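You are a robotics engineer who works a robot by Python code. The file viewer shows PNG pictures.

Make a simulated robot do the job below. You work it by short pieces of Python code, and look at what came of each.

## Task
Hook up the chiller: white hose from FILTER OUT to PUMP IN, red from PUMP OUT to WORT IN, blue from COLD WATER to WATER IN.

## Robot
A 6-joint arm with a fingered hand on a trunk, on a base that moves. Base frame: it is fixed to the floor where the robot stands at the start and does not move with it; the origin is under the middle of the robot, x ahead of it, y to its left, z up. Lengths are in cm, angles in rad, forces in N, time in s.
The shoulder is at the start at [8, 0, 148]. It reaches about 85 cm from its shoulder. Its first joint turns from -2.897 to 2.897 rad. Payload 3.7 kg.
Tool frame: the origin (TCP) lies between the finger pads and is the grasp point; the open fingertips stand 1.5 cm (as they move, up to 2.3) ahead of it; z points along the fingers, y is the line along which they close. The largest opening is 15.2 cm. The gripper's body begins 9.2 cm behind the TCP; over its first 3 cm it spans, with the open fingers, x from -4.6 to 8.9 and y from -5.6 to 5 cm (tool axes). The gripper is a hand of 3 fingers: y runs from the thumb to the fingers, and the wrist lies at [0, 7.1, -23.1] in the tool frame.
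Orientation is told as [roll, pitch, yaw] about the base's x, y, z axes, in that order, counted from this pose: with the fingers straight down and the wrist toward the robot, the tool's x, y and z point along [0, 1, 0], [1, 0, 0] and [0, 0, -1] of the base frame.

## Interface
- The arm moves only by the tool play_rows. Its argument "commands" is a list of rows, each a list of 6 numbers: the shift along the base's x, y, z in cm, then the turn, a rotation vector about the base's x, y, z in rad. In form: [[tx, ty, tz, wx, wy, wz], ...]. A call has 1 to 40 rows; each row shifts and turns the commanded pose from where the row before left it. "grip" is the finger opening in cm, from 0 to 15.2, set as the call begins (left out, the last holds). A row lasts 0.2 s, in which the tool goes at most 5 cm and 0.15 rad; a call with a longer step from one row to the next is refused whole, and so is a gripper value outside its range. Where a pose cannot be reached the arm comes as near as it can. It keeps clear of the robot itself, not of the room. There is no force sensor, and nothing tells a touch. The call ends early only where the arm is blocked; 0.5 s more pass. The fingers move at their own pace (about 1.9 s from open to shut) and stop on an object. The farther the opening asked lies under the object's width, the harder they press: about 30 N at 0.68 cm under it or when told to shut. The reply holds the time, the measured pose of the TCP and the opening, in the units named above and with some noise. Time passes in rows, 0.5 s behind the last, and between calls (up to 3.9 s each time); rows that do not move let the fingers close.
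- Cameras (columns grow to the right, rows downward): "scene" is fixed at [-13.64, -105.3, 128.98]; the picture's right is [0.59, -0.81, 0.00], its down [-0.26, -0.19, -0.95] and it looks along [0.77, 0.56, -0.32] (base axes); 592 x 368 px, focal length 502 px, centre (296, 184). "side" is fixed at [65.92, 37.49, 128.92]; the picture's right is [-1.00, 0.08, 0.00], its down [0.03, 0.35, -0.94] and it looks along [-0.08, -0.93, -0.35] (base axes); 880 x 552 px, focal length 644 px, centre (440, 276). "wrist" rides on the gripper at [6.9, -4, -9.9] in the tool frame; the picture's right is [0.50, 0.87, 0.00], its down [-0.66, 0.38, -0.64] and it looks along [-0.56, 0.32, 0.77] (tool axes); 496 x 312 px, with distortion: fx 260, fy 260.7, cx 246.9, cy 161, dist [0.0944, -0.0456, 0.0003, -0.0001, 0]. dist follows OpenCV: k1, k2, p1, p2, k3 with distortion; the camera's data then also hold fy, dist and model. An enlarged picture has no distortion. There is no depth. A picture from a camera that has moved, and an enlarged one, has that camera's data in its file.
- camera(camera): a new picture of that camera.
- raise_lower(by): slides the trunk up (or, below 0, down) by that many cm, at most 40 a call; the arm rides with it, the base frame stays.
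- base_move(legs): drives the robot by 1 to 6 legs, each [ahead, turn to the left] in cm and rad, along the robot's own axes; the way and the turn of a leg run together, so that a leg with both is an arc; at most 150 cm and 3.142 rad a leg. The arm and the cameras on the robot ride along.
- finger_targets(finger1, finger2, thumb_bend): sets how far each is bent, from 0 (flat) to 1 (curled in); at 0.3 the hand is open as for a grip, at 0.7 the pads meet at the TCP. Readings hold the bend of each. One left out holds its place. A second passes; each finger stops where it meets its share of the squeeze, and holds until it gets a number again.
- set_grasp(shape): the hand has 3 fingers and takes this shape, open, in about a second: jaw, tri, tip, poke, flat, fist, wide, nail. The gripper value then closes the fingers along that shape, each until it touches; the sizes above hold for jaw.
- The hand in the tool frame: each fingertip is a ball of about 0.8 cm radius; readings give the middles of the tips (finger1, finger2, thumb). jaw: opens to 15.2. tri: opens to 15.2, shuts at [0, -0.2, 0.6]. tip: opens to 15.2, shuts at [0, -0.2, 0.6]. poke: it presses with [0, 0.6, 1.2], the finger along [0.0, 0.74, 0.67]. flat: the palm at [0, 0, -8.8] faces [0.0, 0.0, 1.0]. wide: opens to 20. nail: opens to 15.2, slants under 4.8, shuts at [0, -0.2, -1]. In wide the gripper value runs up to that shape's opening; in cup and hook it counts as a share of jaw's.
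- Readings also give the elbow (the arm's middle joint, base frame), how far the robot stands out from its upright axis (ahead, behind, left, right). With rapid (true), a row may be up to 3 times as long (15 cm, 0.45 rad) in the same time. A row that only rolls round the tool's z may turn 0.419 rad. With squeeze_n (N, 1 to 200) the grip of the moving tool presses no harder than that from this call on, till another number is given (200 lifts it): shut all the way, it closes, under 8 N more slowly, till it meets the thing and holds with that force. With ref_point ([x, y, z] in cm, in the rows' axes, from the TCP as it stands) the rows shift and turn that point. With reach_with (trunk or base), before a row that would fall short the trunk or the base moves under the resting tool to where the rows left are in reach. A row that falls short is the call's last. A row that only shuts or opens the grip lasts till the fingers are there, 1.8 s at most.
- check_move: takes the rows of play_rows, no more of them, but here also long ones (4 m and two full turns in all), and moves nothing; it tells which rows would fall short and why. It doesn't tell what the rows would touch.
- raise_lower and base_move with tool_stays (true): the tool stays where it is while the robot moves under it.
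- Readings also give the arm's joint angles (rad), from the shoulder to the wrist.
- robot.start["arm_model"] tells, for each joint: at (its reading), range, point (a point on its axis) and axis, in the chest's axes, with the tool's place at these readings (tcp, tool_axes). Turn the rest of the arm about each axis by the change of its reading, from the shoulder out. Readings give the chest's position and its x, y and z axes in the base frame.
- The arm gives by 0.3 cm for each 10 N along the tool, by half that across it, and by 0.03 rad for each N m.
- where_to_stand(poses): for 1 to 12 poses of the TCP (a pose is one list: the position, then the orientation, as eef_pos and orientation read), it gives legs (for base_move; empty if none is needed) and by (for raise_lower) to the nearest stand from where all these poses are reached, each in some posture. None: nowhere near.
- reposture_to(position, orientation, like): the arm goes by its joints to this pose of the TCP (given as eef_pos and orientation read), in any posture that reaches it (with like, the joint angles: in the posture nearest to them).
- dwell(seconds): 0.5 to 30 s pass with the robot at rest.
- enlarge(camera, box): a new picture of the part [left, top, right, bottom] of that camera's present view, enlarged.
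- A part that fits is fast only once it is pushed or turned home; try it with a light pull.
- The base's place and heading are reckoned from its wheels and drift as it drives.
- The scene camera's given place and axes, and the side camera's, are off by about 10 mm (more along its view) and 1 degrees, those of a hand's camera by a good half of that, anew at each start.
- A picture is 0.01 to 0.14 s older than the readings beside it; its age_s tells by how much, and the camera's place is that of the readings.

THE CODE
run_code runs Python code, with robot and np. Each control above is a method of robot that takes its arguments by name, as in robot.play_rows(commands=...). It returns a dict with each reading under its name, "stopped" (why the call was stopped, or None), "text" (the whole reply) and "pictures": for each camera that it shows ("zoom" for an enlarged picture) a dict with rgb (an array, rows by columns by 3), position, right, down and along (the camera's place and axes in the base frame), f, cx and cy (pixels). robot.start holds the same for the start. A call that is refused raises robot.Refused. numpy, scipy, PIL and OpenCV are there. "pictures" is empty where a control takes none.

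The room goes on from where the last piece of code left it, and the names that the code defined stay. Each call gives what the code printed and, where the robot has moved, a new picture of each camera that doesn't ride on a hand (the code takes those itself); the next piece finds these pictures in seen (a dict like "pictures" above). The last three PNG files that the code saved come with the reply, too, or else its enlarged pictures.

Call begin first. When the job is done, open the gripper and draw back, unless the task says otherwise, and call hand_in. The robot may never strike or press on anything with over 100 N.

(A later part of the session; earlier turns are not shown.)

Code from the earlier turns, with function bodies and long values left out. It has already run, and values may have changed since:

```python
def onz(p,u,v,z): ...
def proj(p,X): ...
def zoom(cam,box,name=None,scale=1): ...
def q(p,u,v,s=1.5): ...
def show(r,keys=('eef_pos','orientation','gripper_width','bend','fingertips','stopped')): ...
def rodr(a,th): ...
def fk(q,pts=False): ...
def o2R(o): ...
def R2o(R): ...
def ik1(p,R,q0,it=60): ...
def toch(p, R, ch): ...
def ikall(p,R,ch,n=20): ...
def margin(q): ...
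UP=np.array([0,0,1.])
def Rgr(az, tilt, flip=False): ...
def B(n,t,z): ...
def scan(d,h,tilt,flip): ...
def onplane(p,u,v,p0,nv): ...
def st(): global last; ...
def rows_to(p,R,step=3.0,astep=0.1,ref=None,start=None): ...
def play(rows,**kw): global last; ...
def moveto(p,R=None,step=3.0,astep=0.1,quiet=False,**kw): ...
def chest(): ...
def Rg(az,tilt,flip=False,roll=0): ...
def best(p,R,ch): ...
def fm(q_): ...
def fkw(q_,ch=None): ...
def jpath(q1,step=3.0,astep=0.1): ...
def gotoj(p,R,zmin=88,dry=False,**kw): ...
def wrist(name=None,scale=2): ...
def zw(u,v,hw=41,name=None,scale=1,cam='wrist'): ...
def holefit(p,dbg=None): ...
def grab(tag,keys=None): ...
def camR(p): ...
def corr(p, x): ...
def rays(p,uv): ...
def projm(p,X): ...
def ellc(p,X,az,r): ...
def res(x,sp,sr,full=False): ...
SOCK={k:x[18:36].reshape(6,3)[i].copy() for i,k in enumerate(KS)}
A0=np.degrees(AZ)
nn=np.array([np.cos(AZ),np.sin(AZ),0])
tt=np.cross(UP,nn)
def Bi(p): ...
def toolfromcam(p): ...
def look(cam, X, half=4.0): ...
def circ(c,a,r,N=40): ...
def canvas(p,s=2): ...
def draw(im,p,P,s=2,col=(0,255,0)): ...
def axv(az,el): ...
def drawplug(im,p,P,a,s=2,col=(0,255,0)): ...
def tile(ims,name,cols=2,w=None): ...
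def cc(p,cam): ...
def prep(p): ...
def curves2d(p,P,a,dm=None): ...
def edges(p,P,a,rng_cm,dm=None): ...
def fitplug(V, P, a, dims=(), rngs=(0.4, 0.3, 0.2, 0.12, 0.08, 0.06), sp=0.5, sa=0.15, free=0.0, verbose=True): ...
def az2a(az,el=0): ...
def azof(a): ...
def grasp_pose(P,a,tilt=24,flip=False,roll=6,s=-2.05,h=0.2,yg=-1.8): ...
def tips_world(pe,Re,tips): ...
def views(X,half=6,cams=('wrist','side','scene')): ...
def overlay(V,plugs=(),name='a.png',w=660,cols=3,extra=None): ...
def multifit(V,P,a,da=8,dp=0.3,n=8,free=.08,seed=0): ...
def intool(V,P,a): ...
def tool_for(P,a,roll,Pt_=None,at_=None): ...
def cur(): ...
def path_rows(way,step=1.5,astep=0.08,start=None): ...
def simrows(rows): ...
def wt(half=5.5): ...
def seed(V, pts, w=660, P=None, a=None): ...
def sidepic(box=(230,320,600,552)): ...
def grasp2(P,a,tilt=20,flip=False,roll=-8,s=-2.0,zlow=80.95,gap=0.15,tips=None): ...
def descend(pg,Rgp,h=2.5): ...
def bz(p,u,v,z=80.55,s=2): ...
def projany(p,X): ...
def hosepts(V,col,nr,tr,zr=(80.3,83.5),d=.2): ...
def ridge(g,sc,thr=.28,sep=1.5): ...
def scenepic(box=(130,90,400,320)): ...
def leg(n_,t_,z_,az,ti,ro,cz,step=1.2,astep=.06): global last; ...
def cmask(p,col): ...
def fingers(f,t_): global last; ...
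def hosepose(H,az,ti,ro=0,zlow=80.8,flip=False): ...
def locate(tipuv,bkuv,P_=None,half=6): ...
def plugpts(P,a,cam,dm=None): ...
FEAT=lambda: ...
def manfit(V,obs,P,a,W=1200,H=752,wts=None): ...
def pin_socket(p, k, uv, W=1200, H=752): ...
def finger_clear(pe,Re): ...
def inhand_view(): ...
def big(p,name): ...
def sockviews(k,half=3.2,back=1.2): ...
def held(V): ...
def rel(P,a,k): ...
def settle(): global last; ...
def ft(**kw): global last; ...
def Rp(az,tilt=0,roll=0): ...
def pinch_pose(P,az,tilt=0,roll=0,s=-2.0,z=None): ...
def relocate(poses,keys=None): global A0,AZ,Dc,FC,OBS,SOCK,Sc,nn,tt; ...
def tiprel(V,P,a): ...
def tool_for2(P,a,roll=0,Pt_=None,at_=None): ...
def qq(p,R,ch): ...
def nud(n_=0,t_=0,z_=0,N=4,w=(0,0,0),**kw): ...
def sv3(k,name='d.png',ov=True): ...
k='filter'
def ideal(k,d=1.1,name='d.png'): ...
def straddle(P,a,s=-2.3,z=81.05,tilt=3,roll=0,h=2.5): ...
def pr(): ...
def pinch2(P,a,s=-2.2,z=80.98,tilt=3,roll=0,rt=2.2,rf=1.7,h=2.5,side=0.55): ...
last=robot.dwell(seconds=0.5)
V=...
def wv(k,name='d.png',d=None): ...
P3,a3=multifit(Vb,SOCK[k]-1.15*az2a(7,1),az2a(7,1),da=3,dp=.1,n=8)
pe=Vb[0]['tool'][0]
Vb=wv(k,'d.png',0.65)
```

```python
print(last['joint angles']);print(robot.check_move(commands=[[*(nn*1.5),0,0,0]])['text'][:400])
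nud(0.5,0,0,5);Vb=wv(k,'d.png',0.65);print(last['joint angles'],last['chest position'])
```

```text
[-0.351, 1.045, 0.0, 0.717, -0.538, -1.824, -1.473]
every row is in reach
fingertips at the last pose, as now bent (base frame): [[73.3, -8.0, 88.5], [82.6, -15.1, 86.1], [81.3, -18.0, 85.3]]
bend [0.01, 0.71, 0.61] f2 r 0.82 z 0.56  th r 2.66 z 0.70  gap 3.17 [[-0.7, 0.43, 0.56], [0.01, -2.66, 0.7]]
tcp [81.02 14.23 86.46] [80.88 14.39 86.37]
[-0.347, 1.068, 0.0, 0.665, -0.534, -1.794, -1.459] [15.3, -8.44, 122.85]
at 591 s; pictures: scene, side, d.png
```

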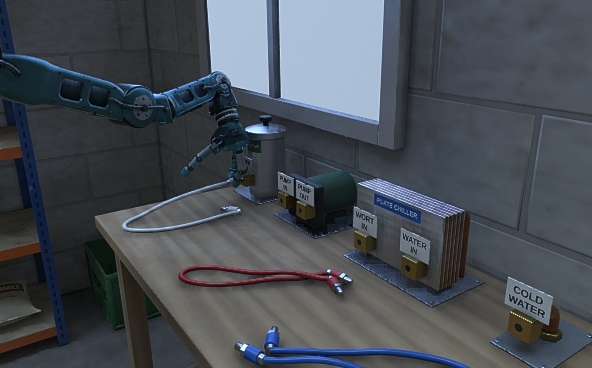

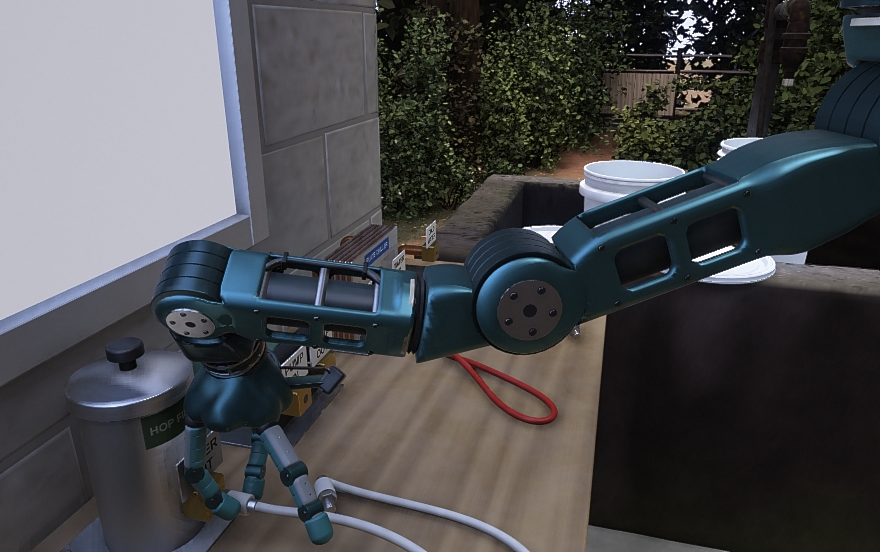

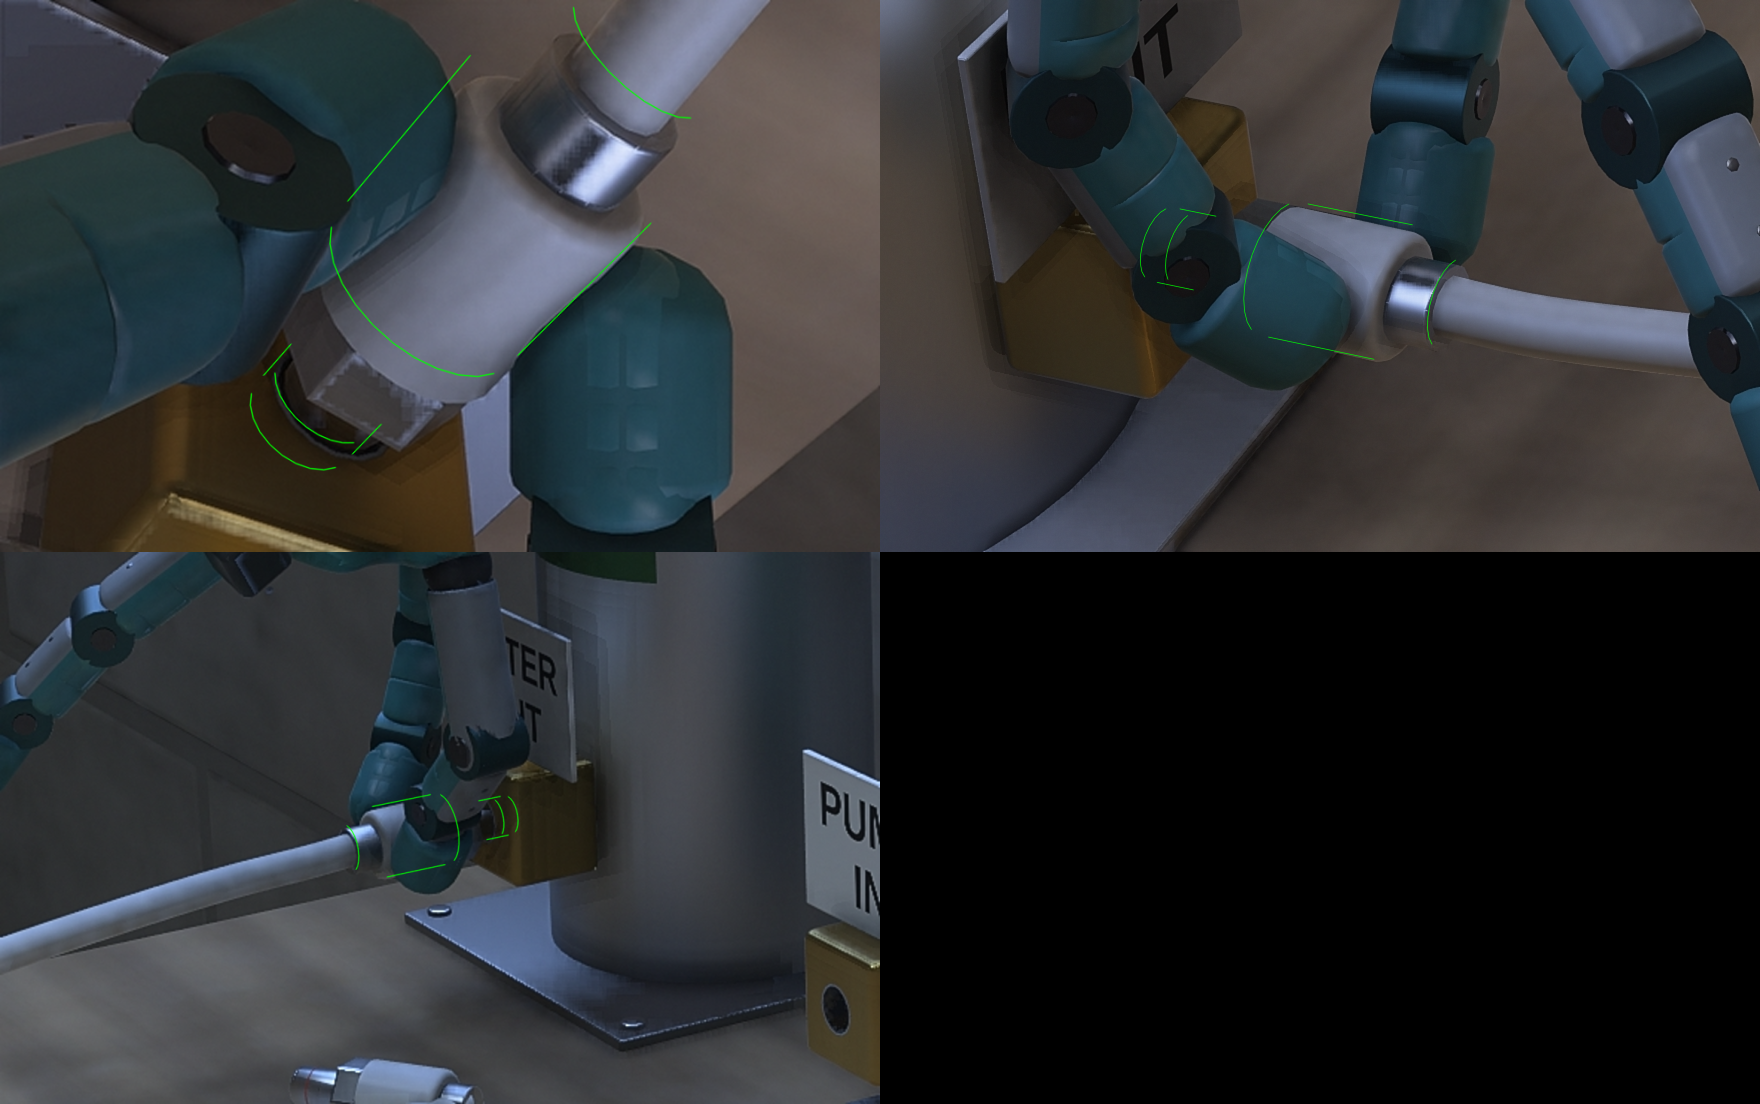

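```python
nud(0.5,0,0,5);Vb=wv(k,'c.png',0.1)
nud(0.35,0,0,4);Vb=wv(k,'d.png',0.0);print(last['joint angles'],last['chest position'])
```

```text
bend [0.01, 0.71, 0.62] f2 r 0.68 z 0.54  th r 2.60 z 0.80  gap 3.07 [[-0.55, 0.41, 0.54], [0.0, -2.6, 0.8]]
tcp [81.08 14.2  86.57] [81.01 14.3  86.53]
bend [0.01, 0.71, 0.62] f2 r 0.57 z 0.39  th r 2.77 z 0.84  gap 3.20 [[-0.45, 0.37, 0.39], [-0.04, -2.77, 0.84]]
tcp [81.26 14.31 86.43] [81.22 14.26 86.54]
[-0.346, 1.119, 0.0, 0.552, -0.531, -1.74, -1.431] [15.16, -8.35, 122.95]
at 594 s; pictures: scene, side, c.png, d.png
```

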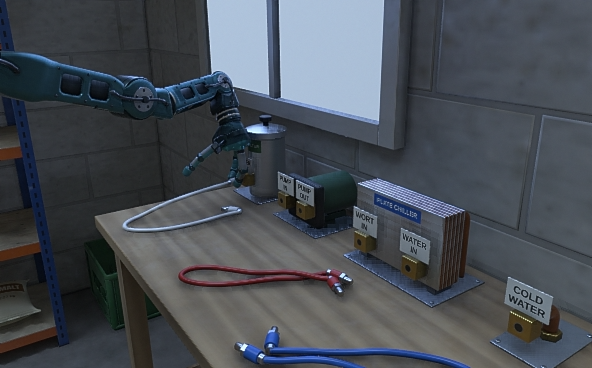

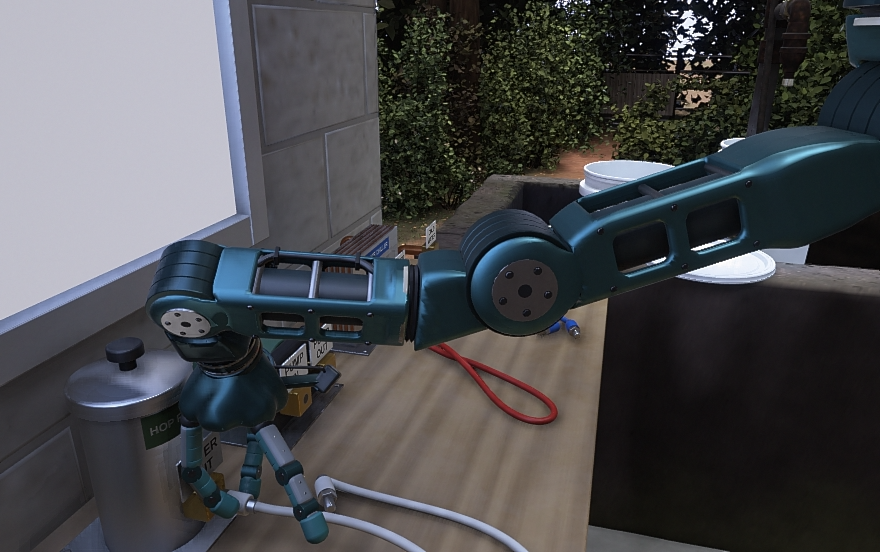

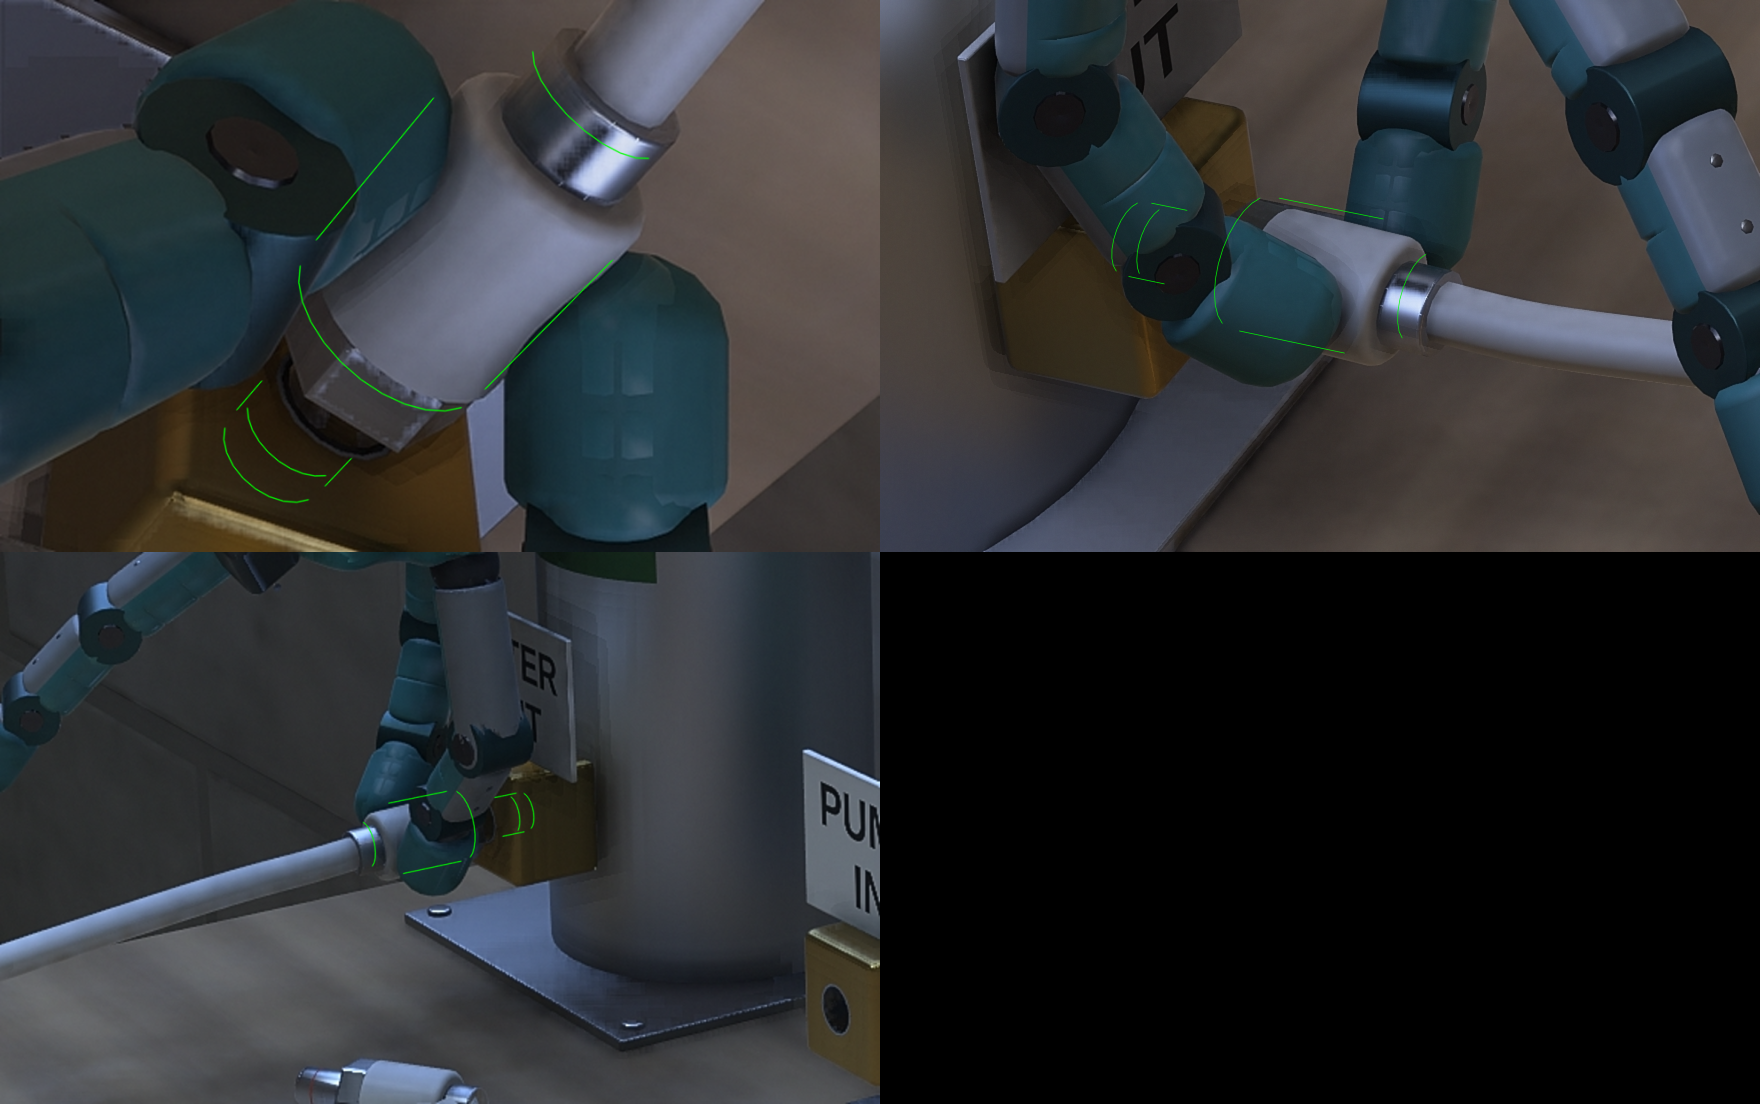

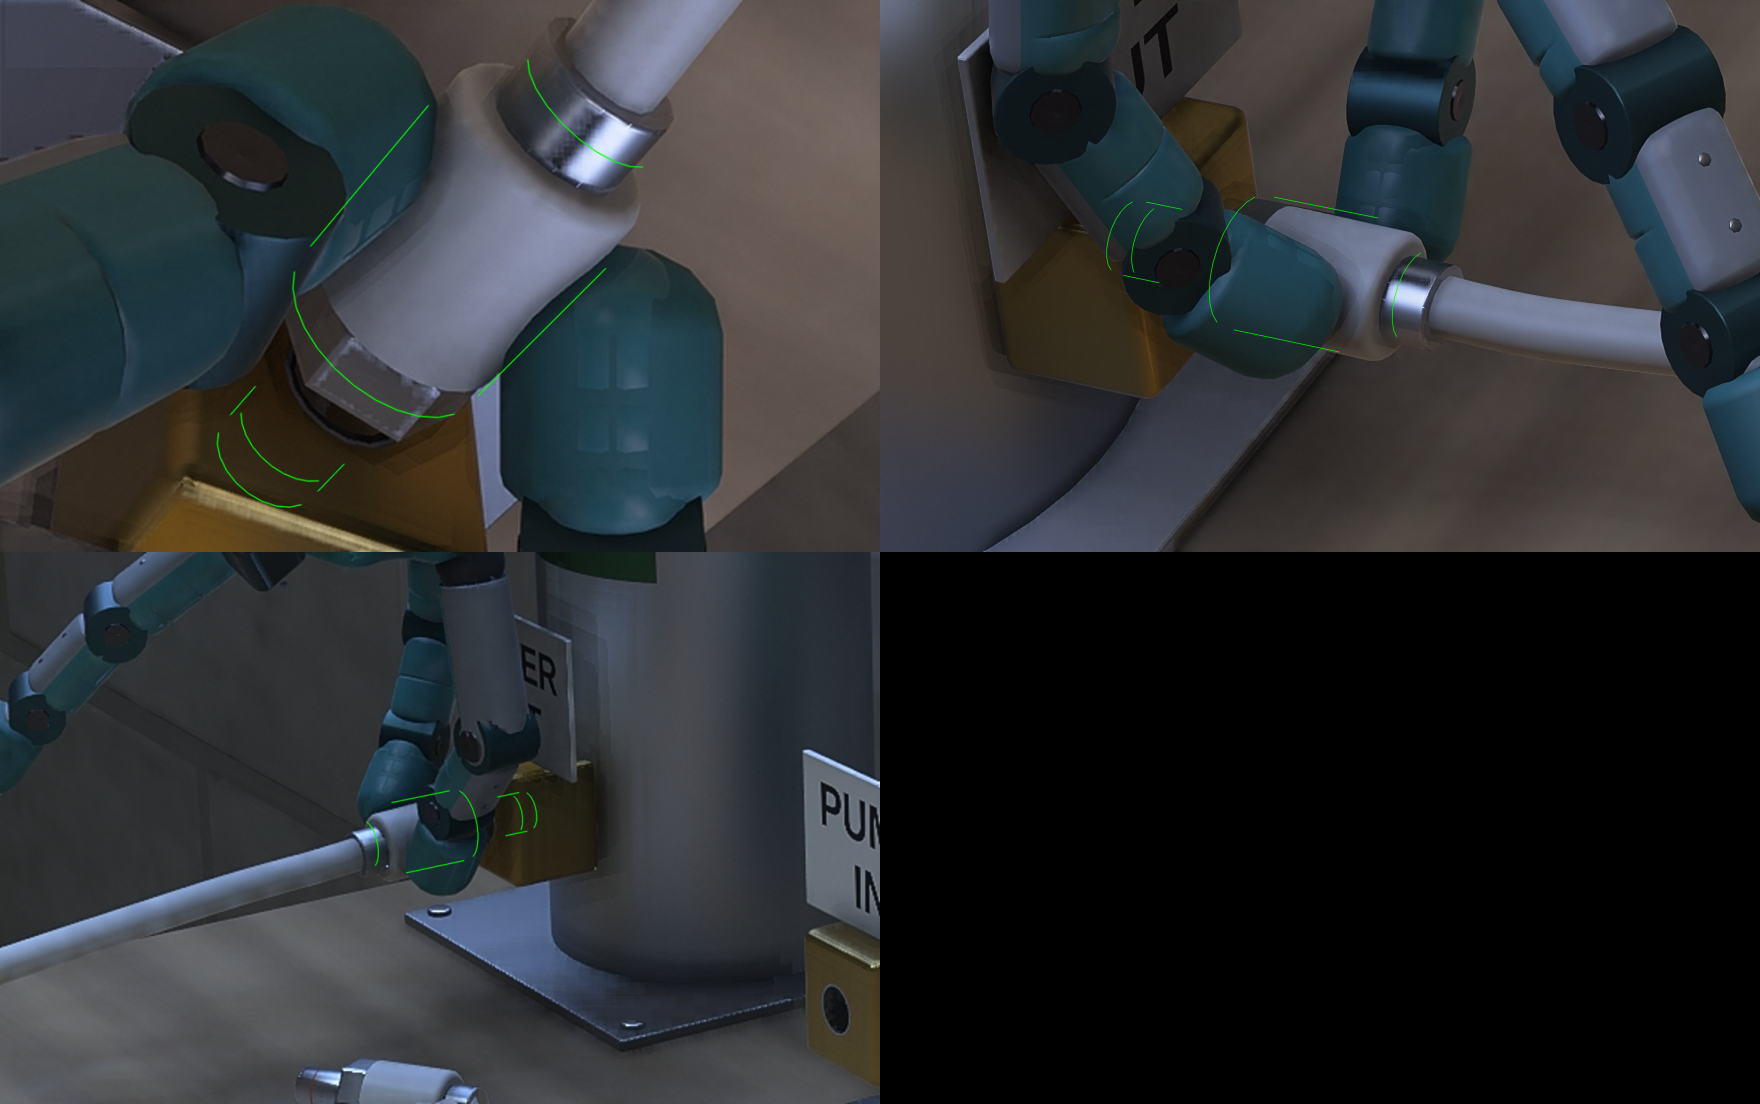

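```python
nud(-0.7,0,0,4);Vb=wv(k,'c.png',0.6)
nud(-0.35,0,0,4);Vb=wv(k,'d.png',0.6)
```

```text
bend [0.01, 0.71, 0.61] f2 r 0.70 z 0.40  th r 2.72 z 0.65  gap 3.13 [[-0.61, 0.34, 0.4], [0.0, -2.72, 0.65]]
tcp [81.23 14.24 86.6 ] [81.19 14.4  86.53]
bend [0.01, 0.7, 0.62] f2 r 0.86 z 0.53  th r 2.61 z 0.66  gap 3.15 [[-0.73, 0.46, 0.53], [-0.02, -2.61, 0.66]]
tcp [81.03 14.2  86.53] [81.1  14.23 86.58]
at 597 s; pictures: scene, side, c.png, d.png
```

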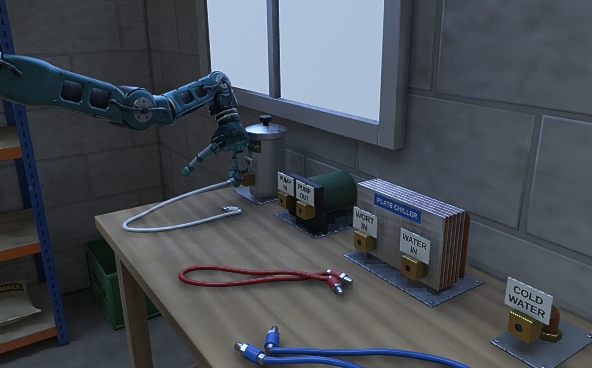

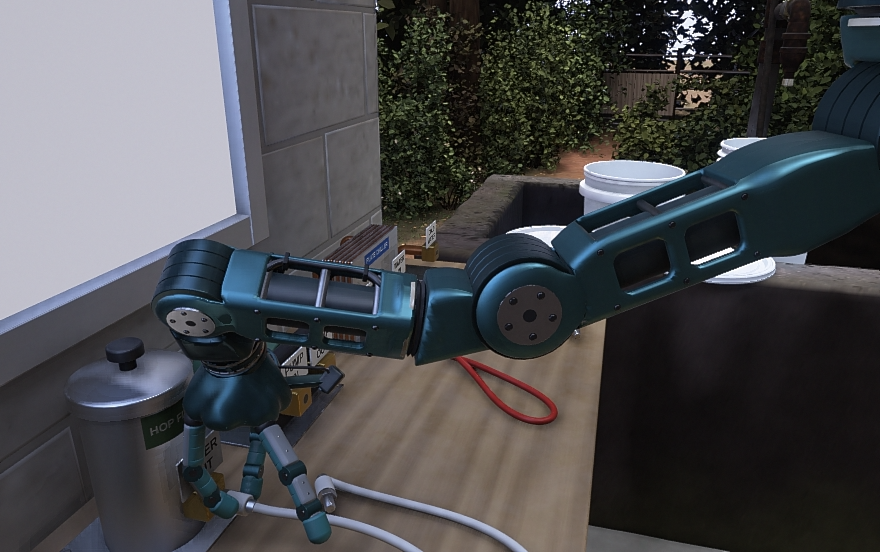

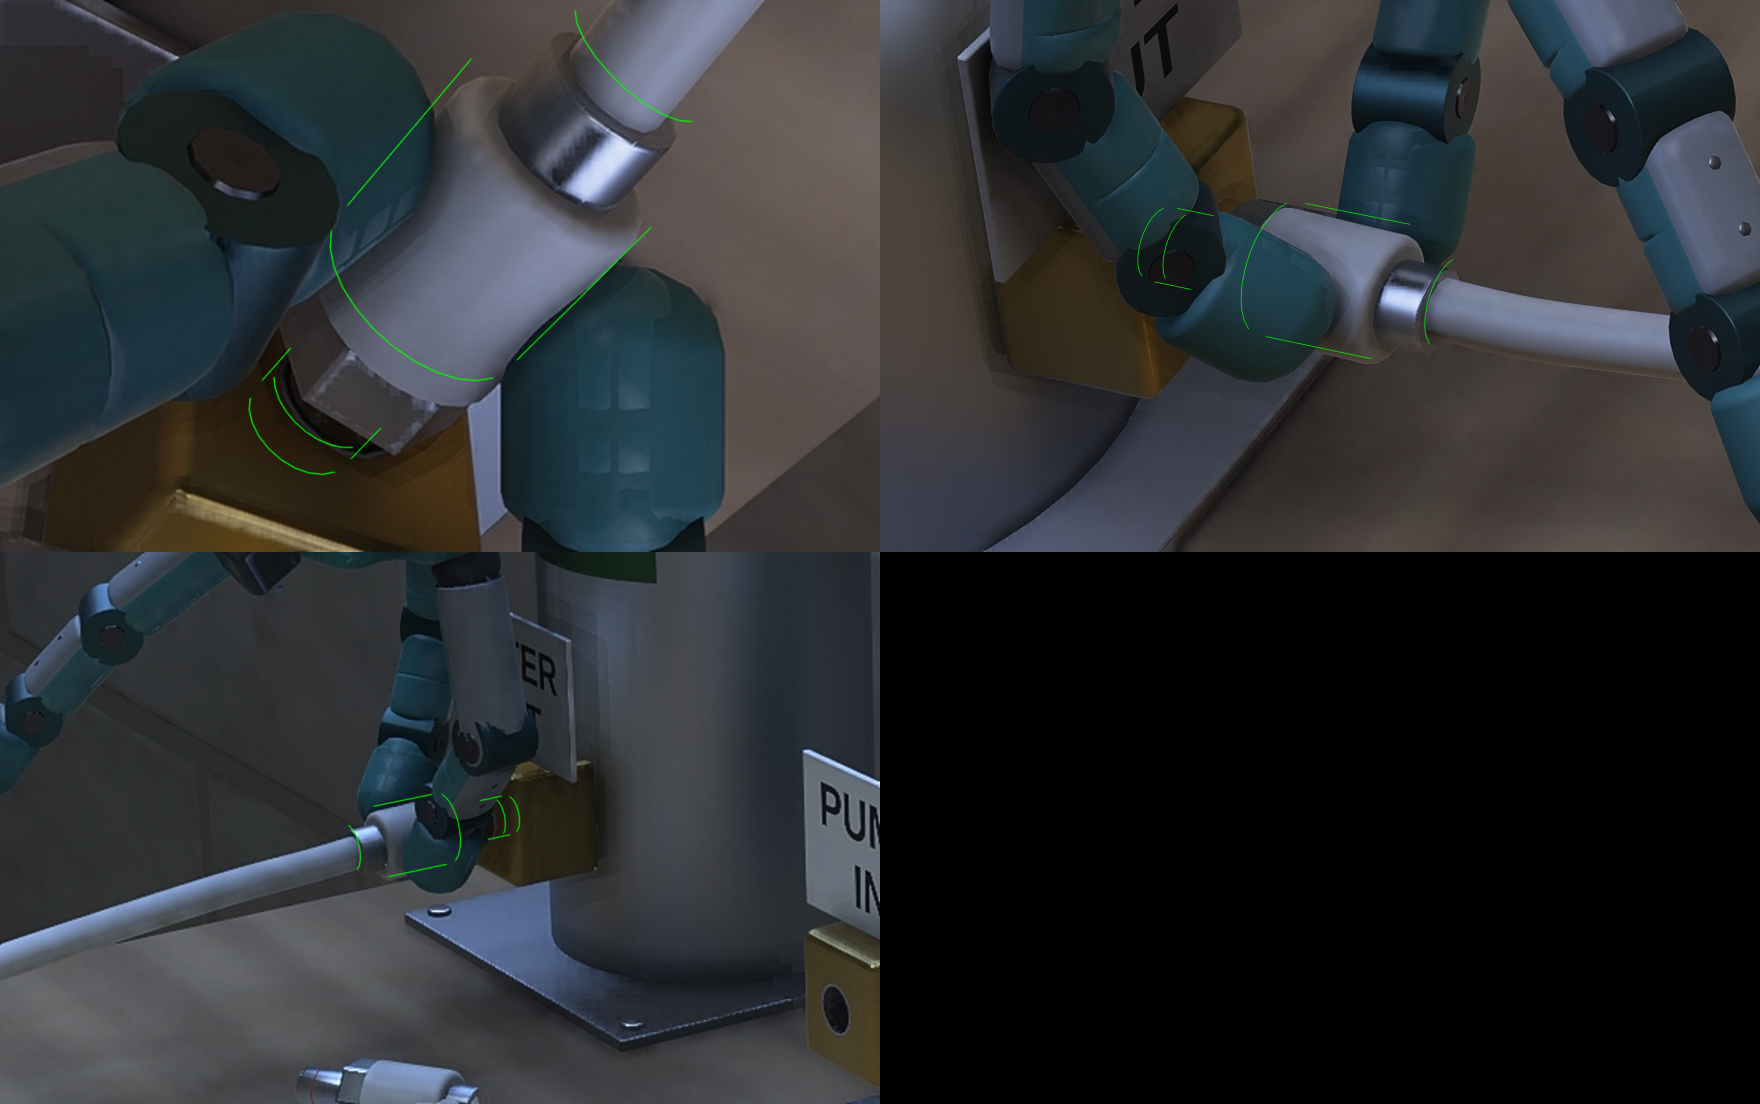

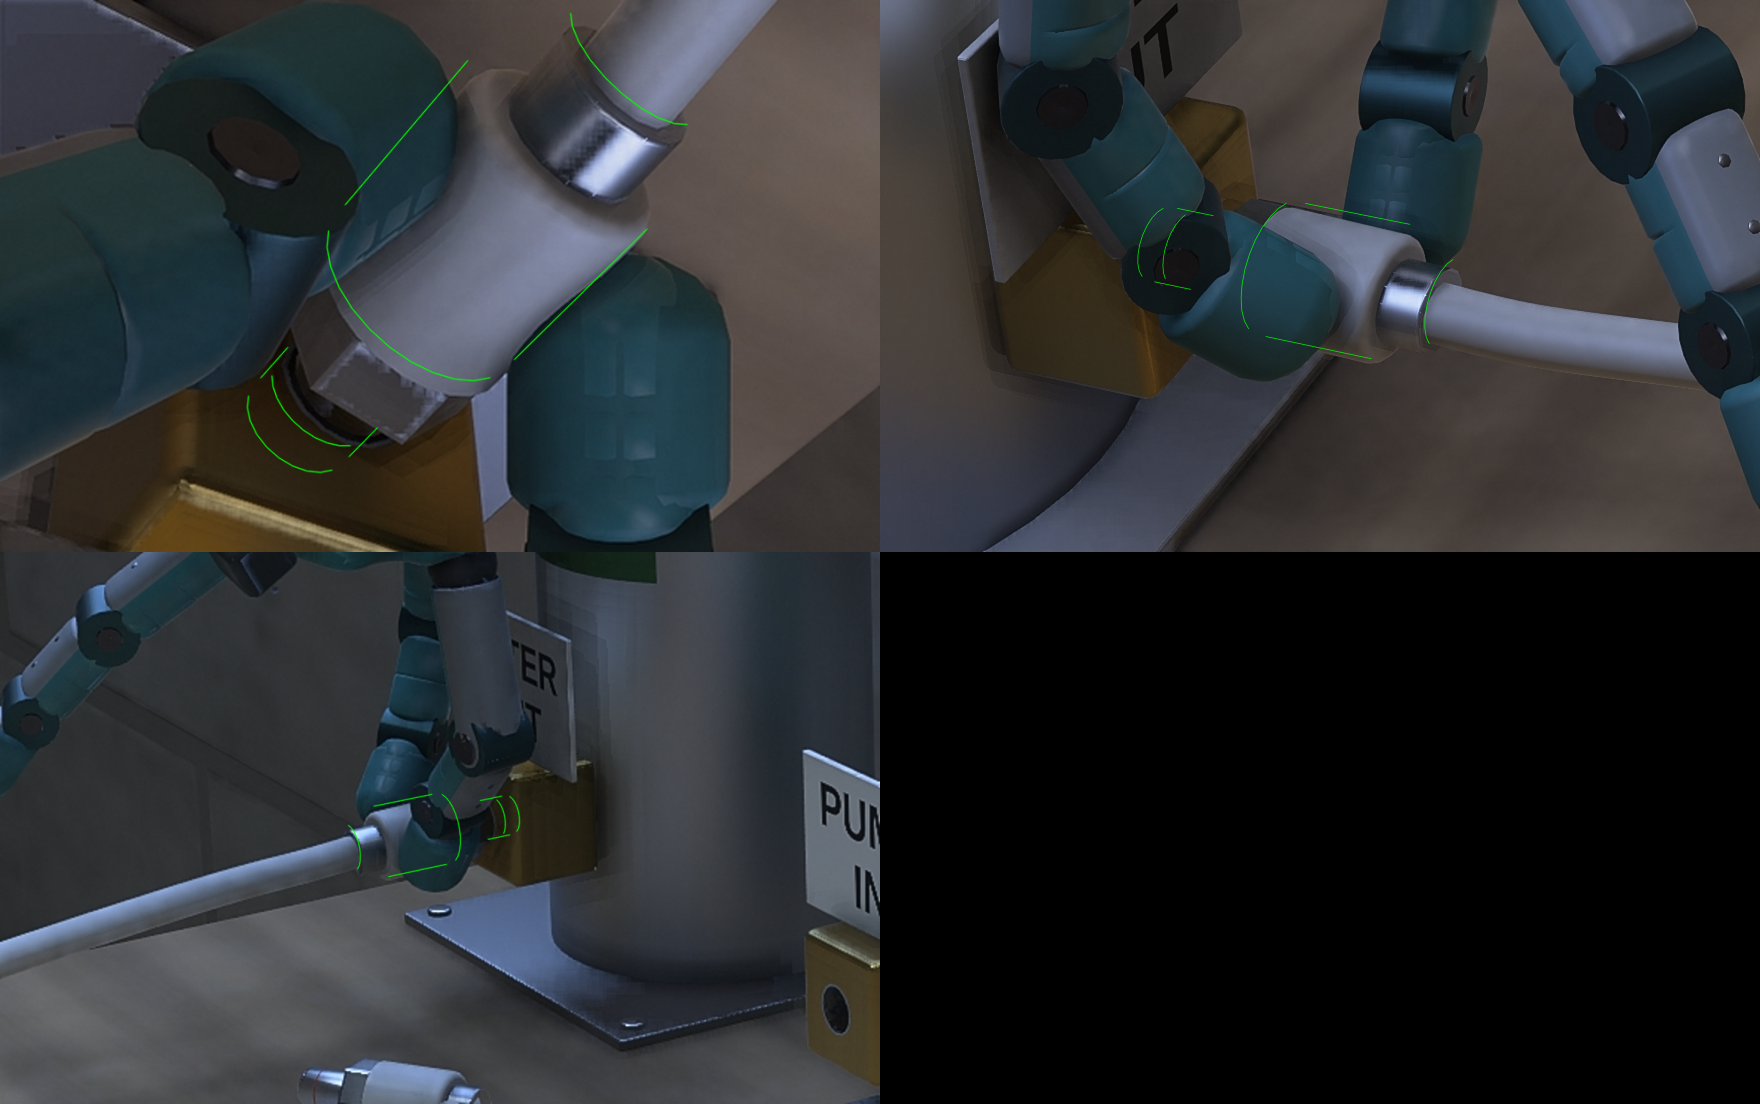

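```python
nud(-0.25,0,0,3);Vb=wv(k,'d.png',0.6)
```

```text
bend [0.01, 0.7, 0.62] f2 r 0.85 z 0.60  th r 2.55 z 0.70  gap 3.00 [[-0.79, 0.34, 0.6], [-0.01, -2.55, 0.7]]
tcp [80.99 14.37 86.64] [81.01 14.03 86.5 ]
at 597 s; pictures: scene, side, d.png
```

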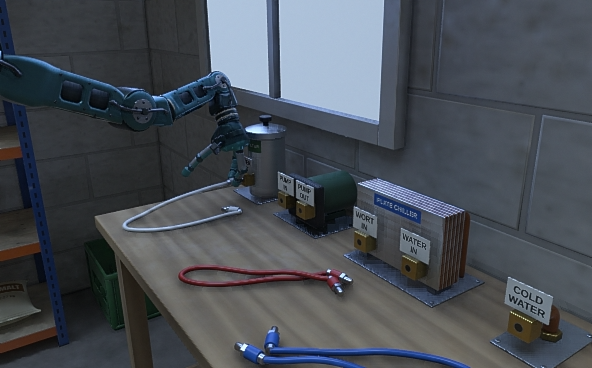

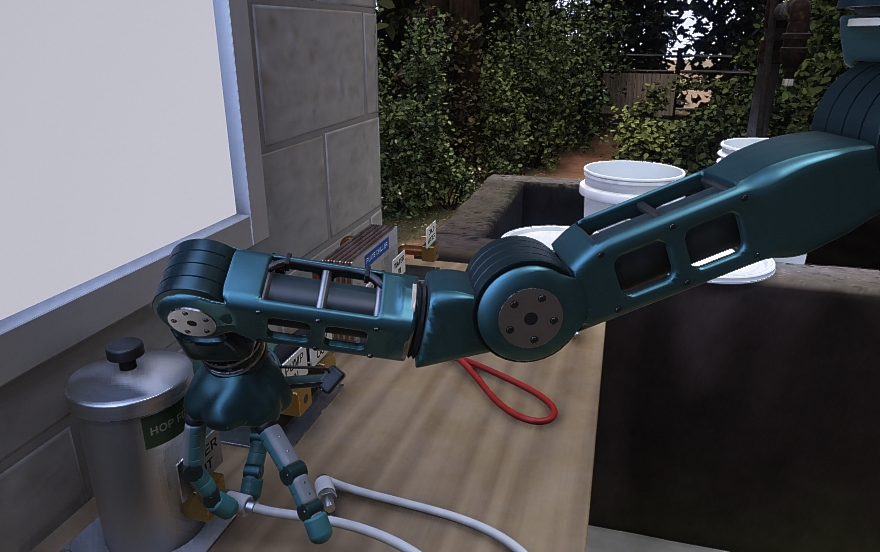

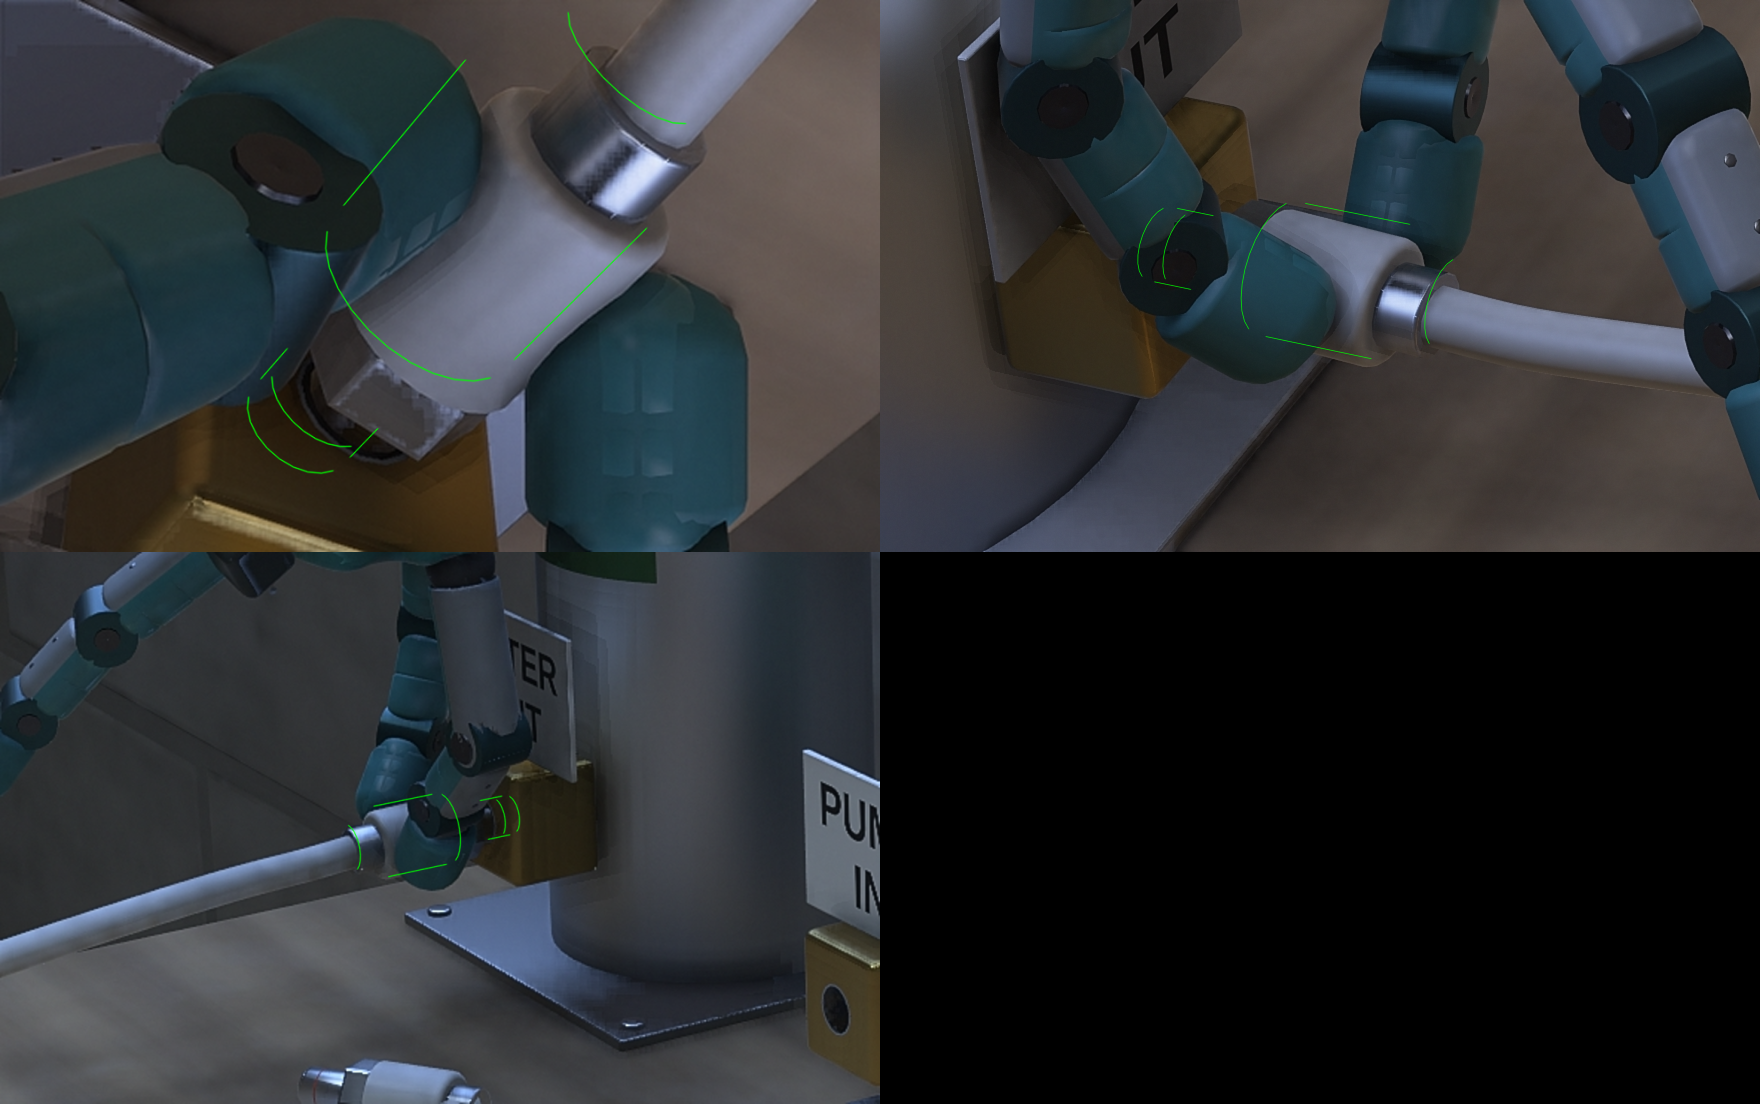

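```python
nud(0.3,0,0,2)
ft(thumb_bend=0.53);pr()
nud(-0.9,0.6,0,3)
ft(finger2=0.59);pr()
nud(-1.5,0,0.5,2);nud(-2,0,4,4)
Vb=[look('wrist',SOCK[k]-1.6*nn,4.2),look('side',SOCK[k]-2.2*nn,3),look('scene',SOCK[k]-1.5*nn,3)]
P3,a3=multifit(Vb,SOCK[k]-.55*nn,nn,da=2,dp=.1,n=4);rel(P3,a3,k)
overlay(Vb,[],'d.png',w=880,cols=2)
```

```text
bend [0.01, 0.7, 0.53] f2 r 0.93 z 0.63  th r 4.28 z 0.68  gap 4.83 [[-0.79, 0.49, 0.63], [-0.03, -4.28, 0.68]]
bend [0.01, 0.59, 0.53] f2 r 2.87 z 0.57  th r 4.09 z 0.60  gap 6.03 [[-2.51, 1.39, 0.57], [0.01, -4.09, 0.6]]
score 108.7 P [83.55 13.54 85.49] az 2.2 el 0.2 n [59, 31, 64] off [0.05, 0.04, 0.15, -0.11, -0.04, 0.02] {}
nut [-0.4   0.22 -0.18] tip [ 1.2   0.28 -0.17] az 2.2 el 0.2
at 602 s; pictures: scene, side, d.png
```

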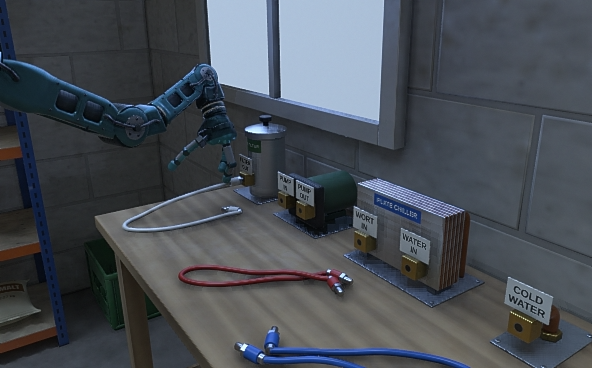

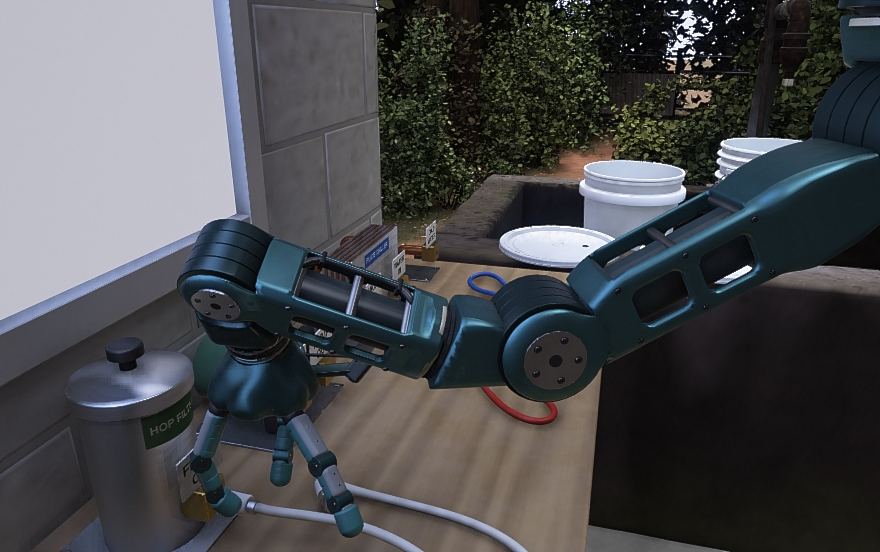

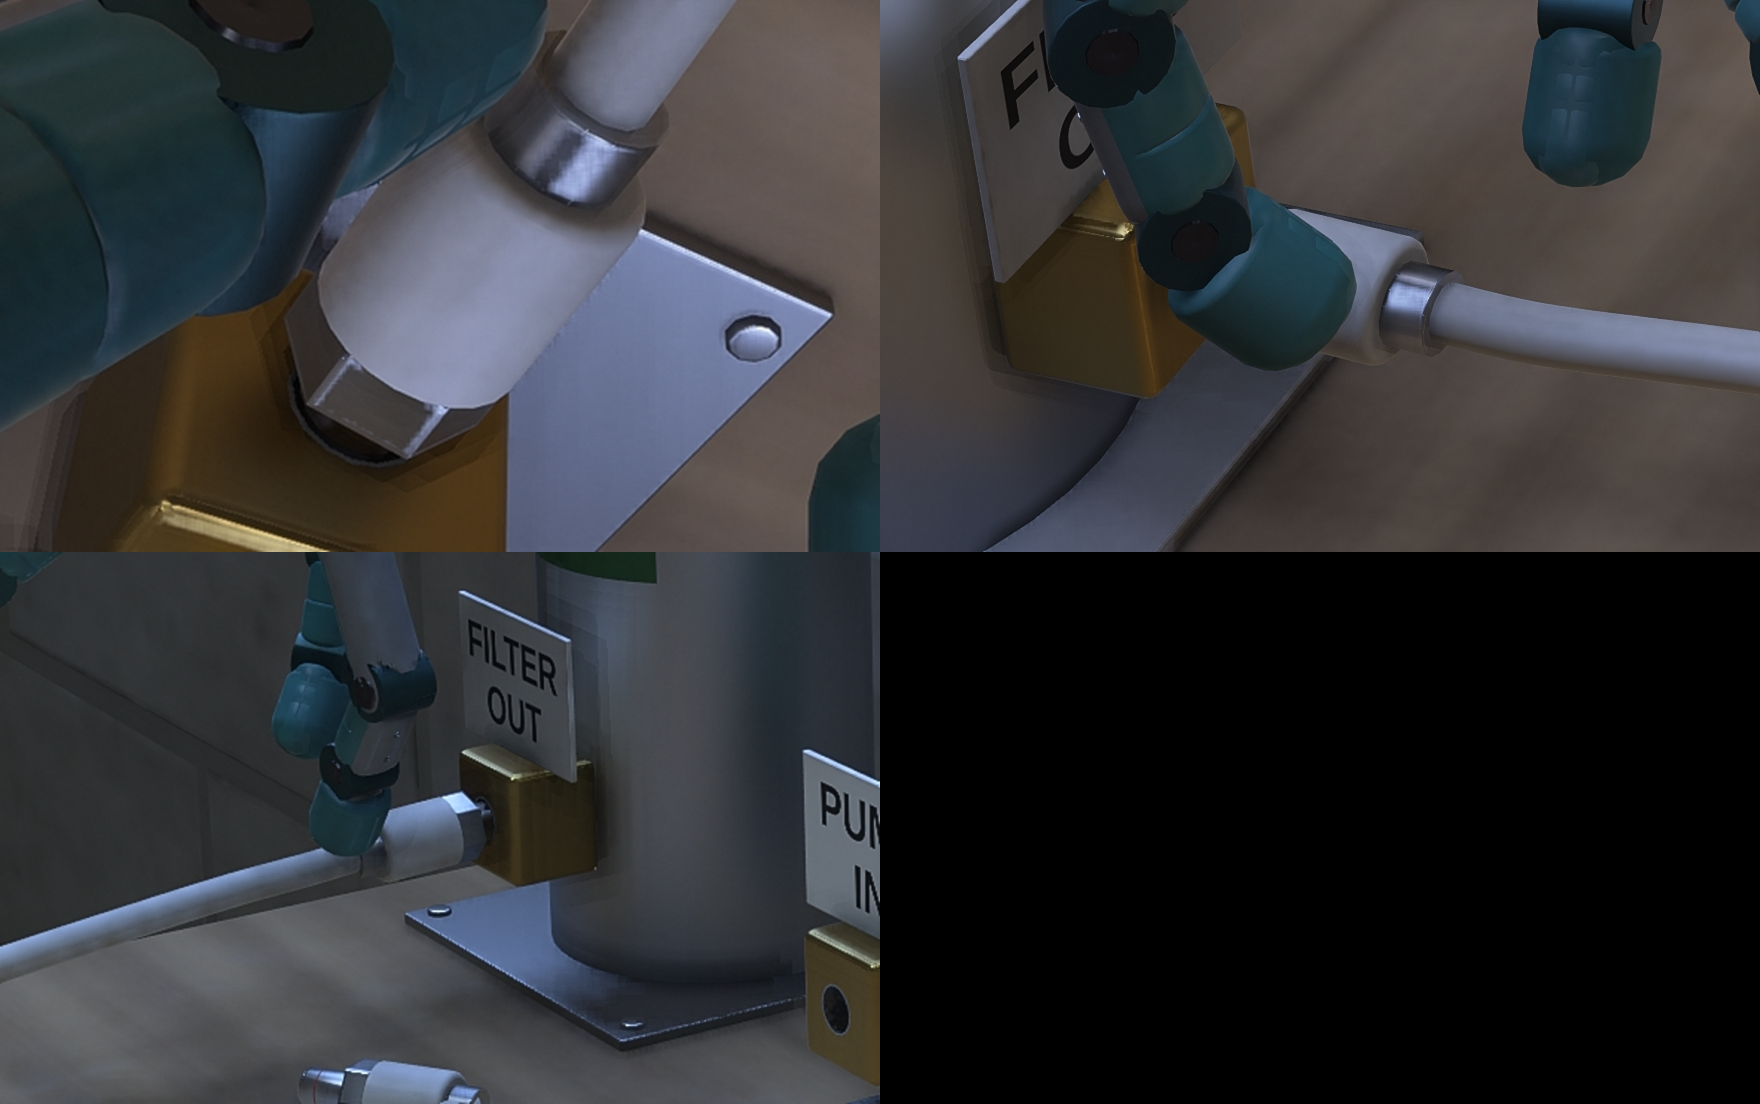

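```python
print(Bi(cur()[0]))
ft(finger2=0.5,thumb_bend=0.5)
rows=path_rows([(B(72,8,93),Rg(A0+30,0))],step=2,astep=.08)
if simrows(rows):play(rows)
last=robot.raise_lower(by=8,tool_stays=True)
rows=path_rows([(B(73,1,90),Rg(A0+70,0))],step=2,astep=.1)
if simrows(rows):play(rows)
V=views(B(76,3.5,81.1),7);overlay(V,[],'a.png')
tile([sidepic((200,380,520,552)),canvas(wrist(),2)],'b.png',cols=2)
```

```text
[77.73 14.9  88.68]
IK fails at [76.81 13.74 89.35] [-0.38  0.9   1.15 -0.62 -2.01 -1.68]
sim ok: rows 11 min margin 0.22 elbow z 101.5 q [-0.15  0.44  1.72 -0.31 -1.52 -2.73]
at 608 s; pictures: scene, side, a.png, b.png
```

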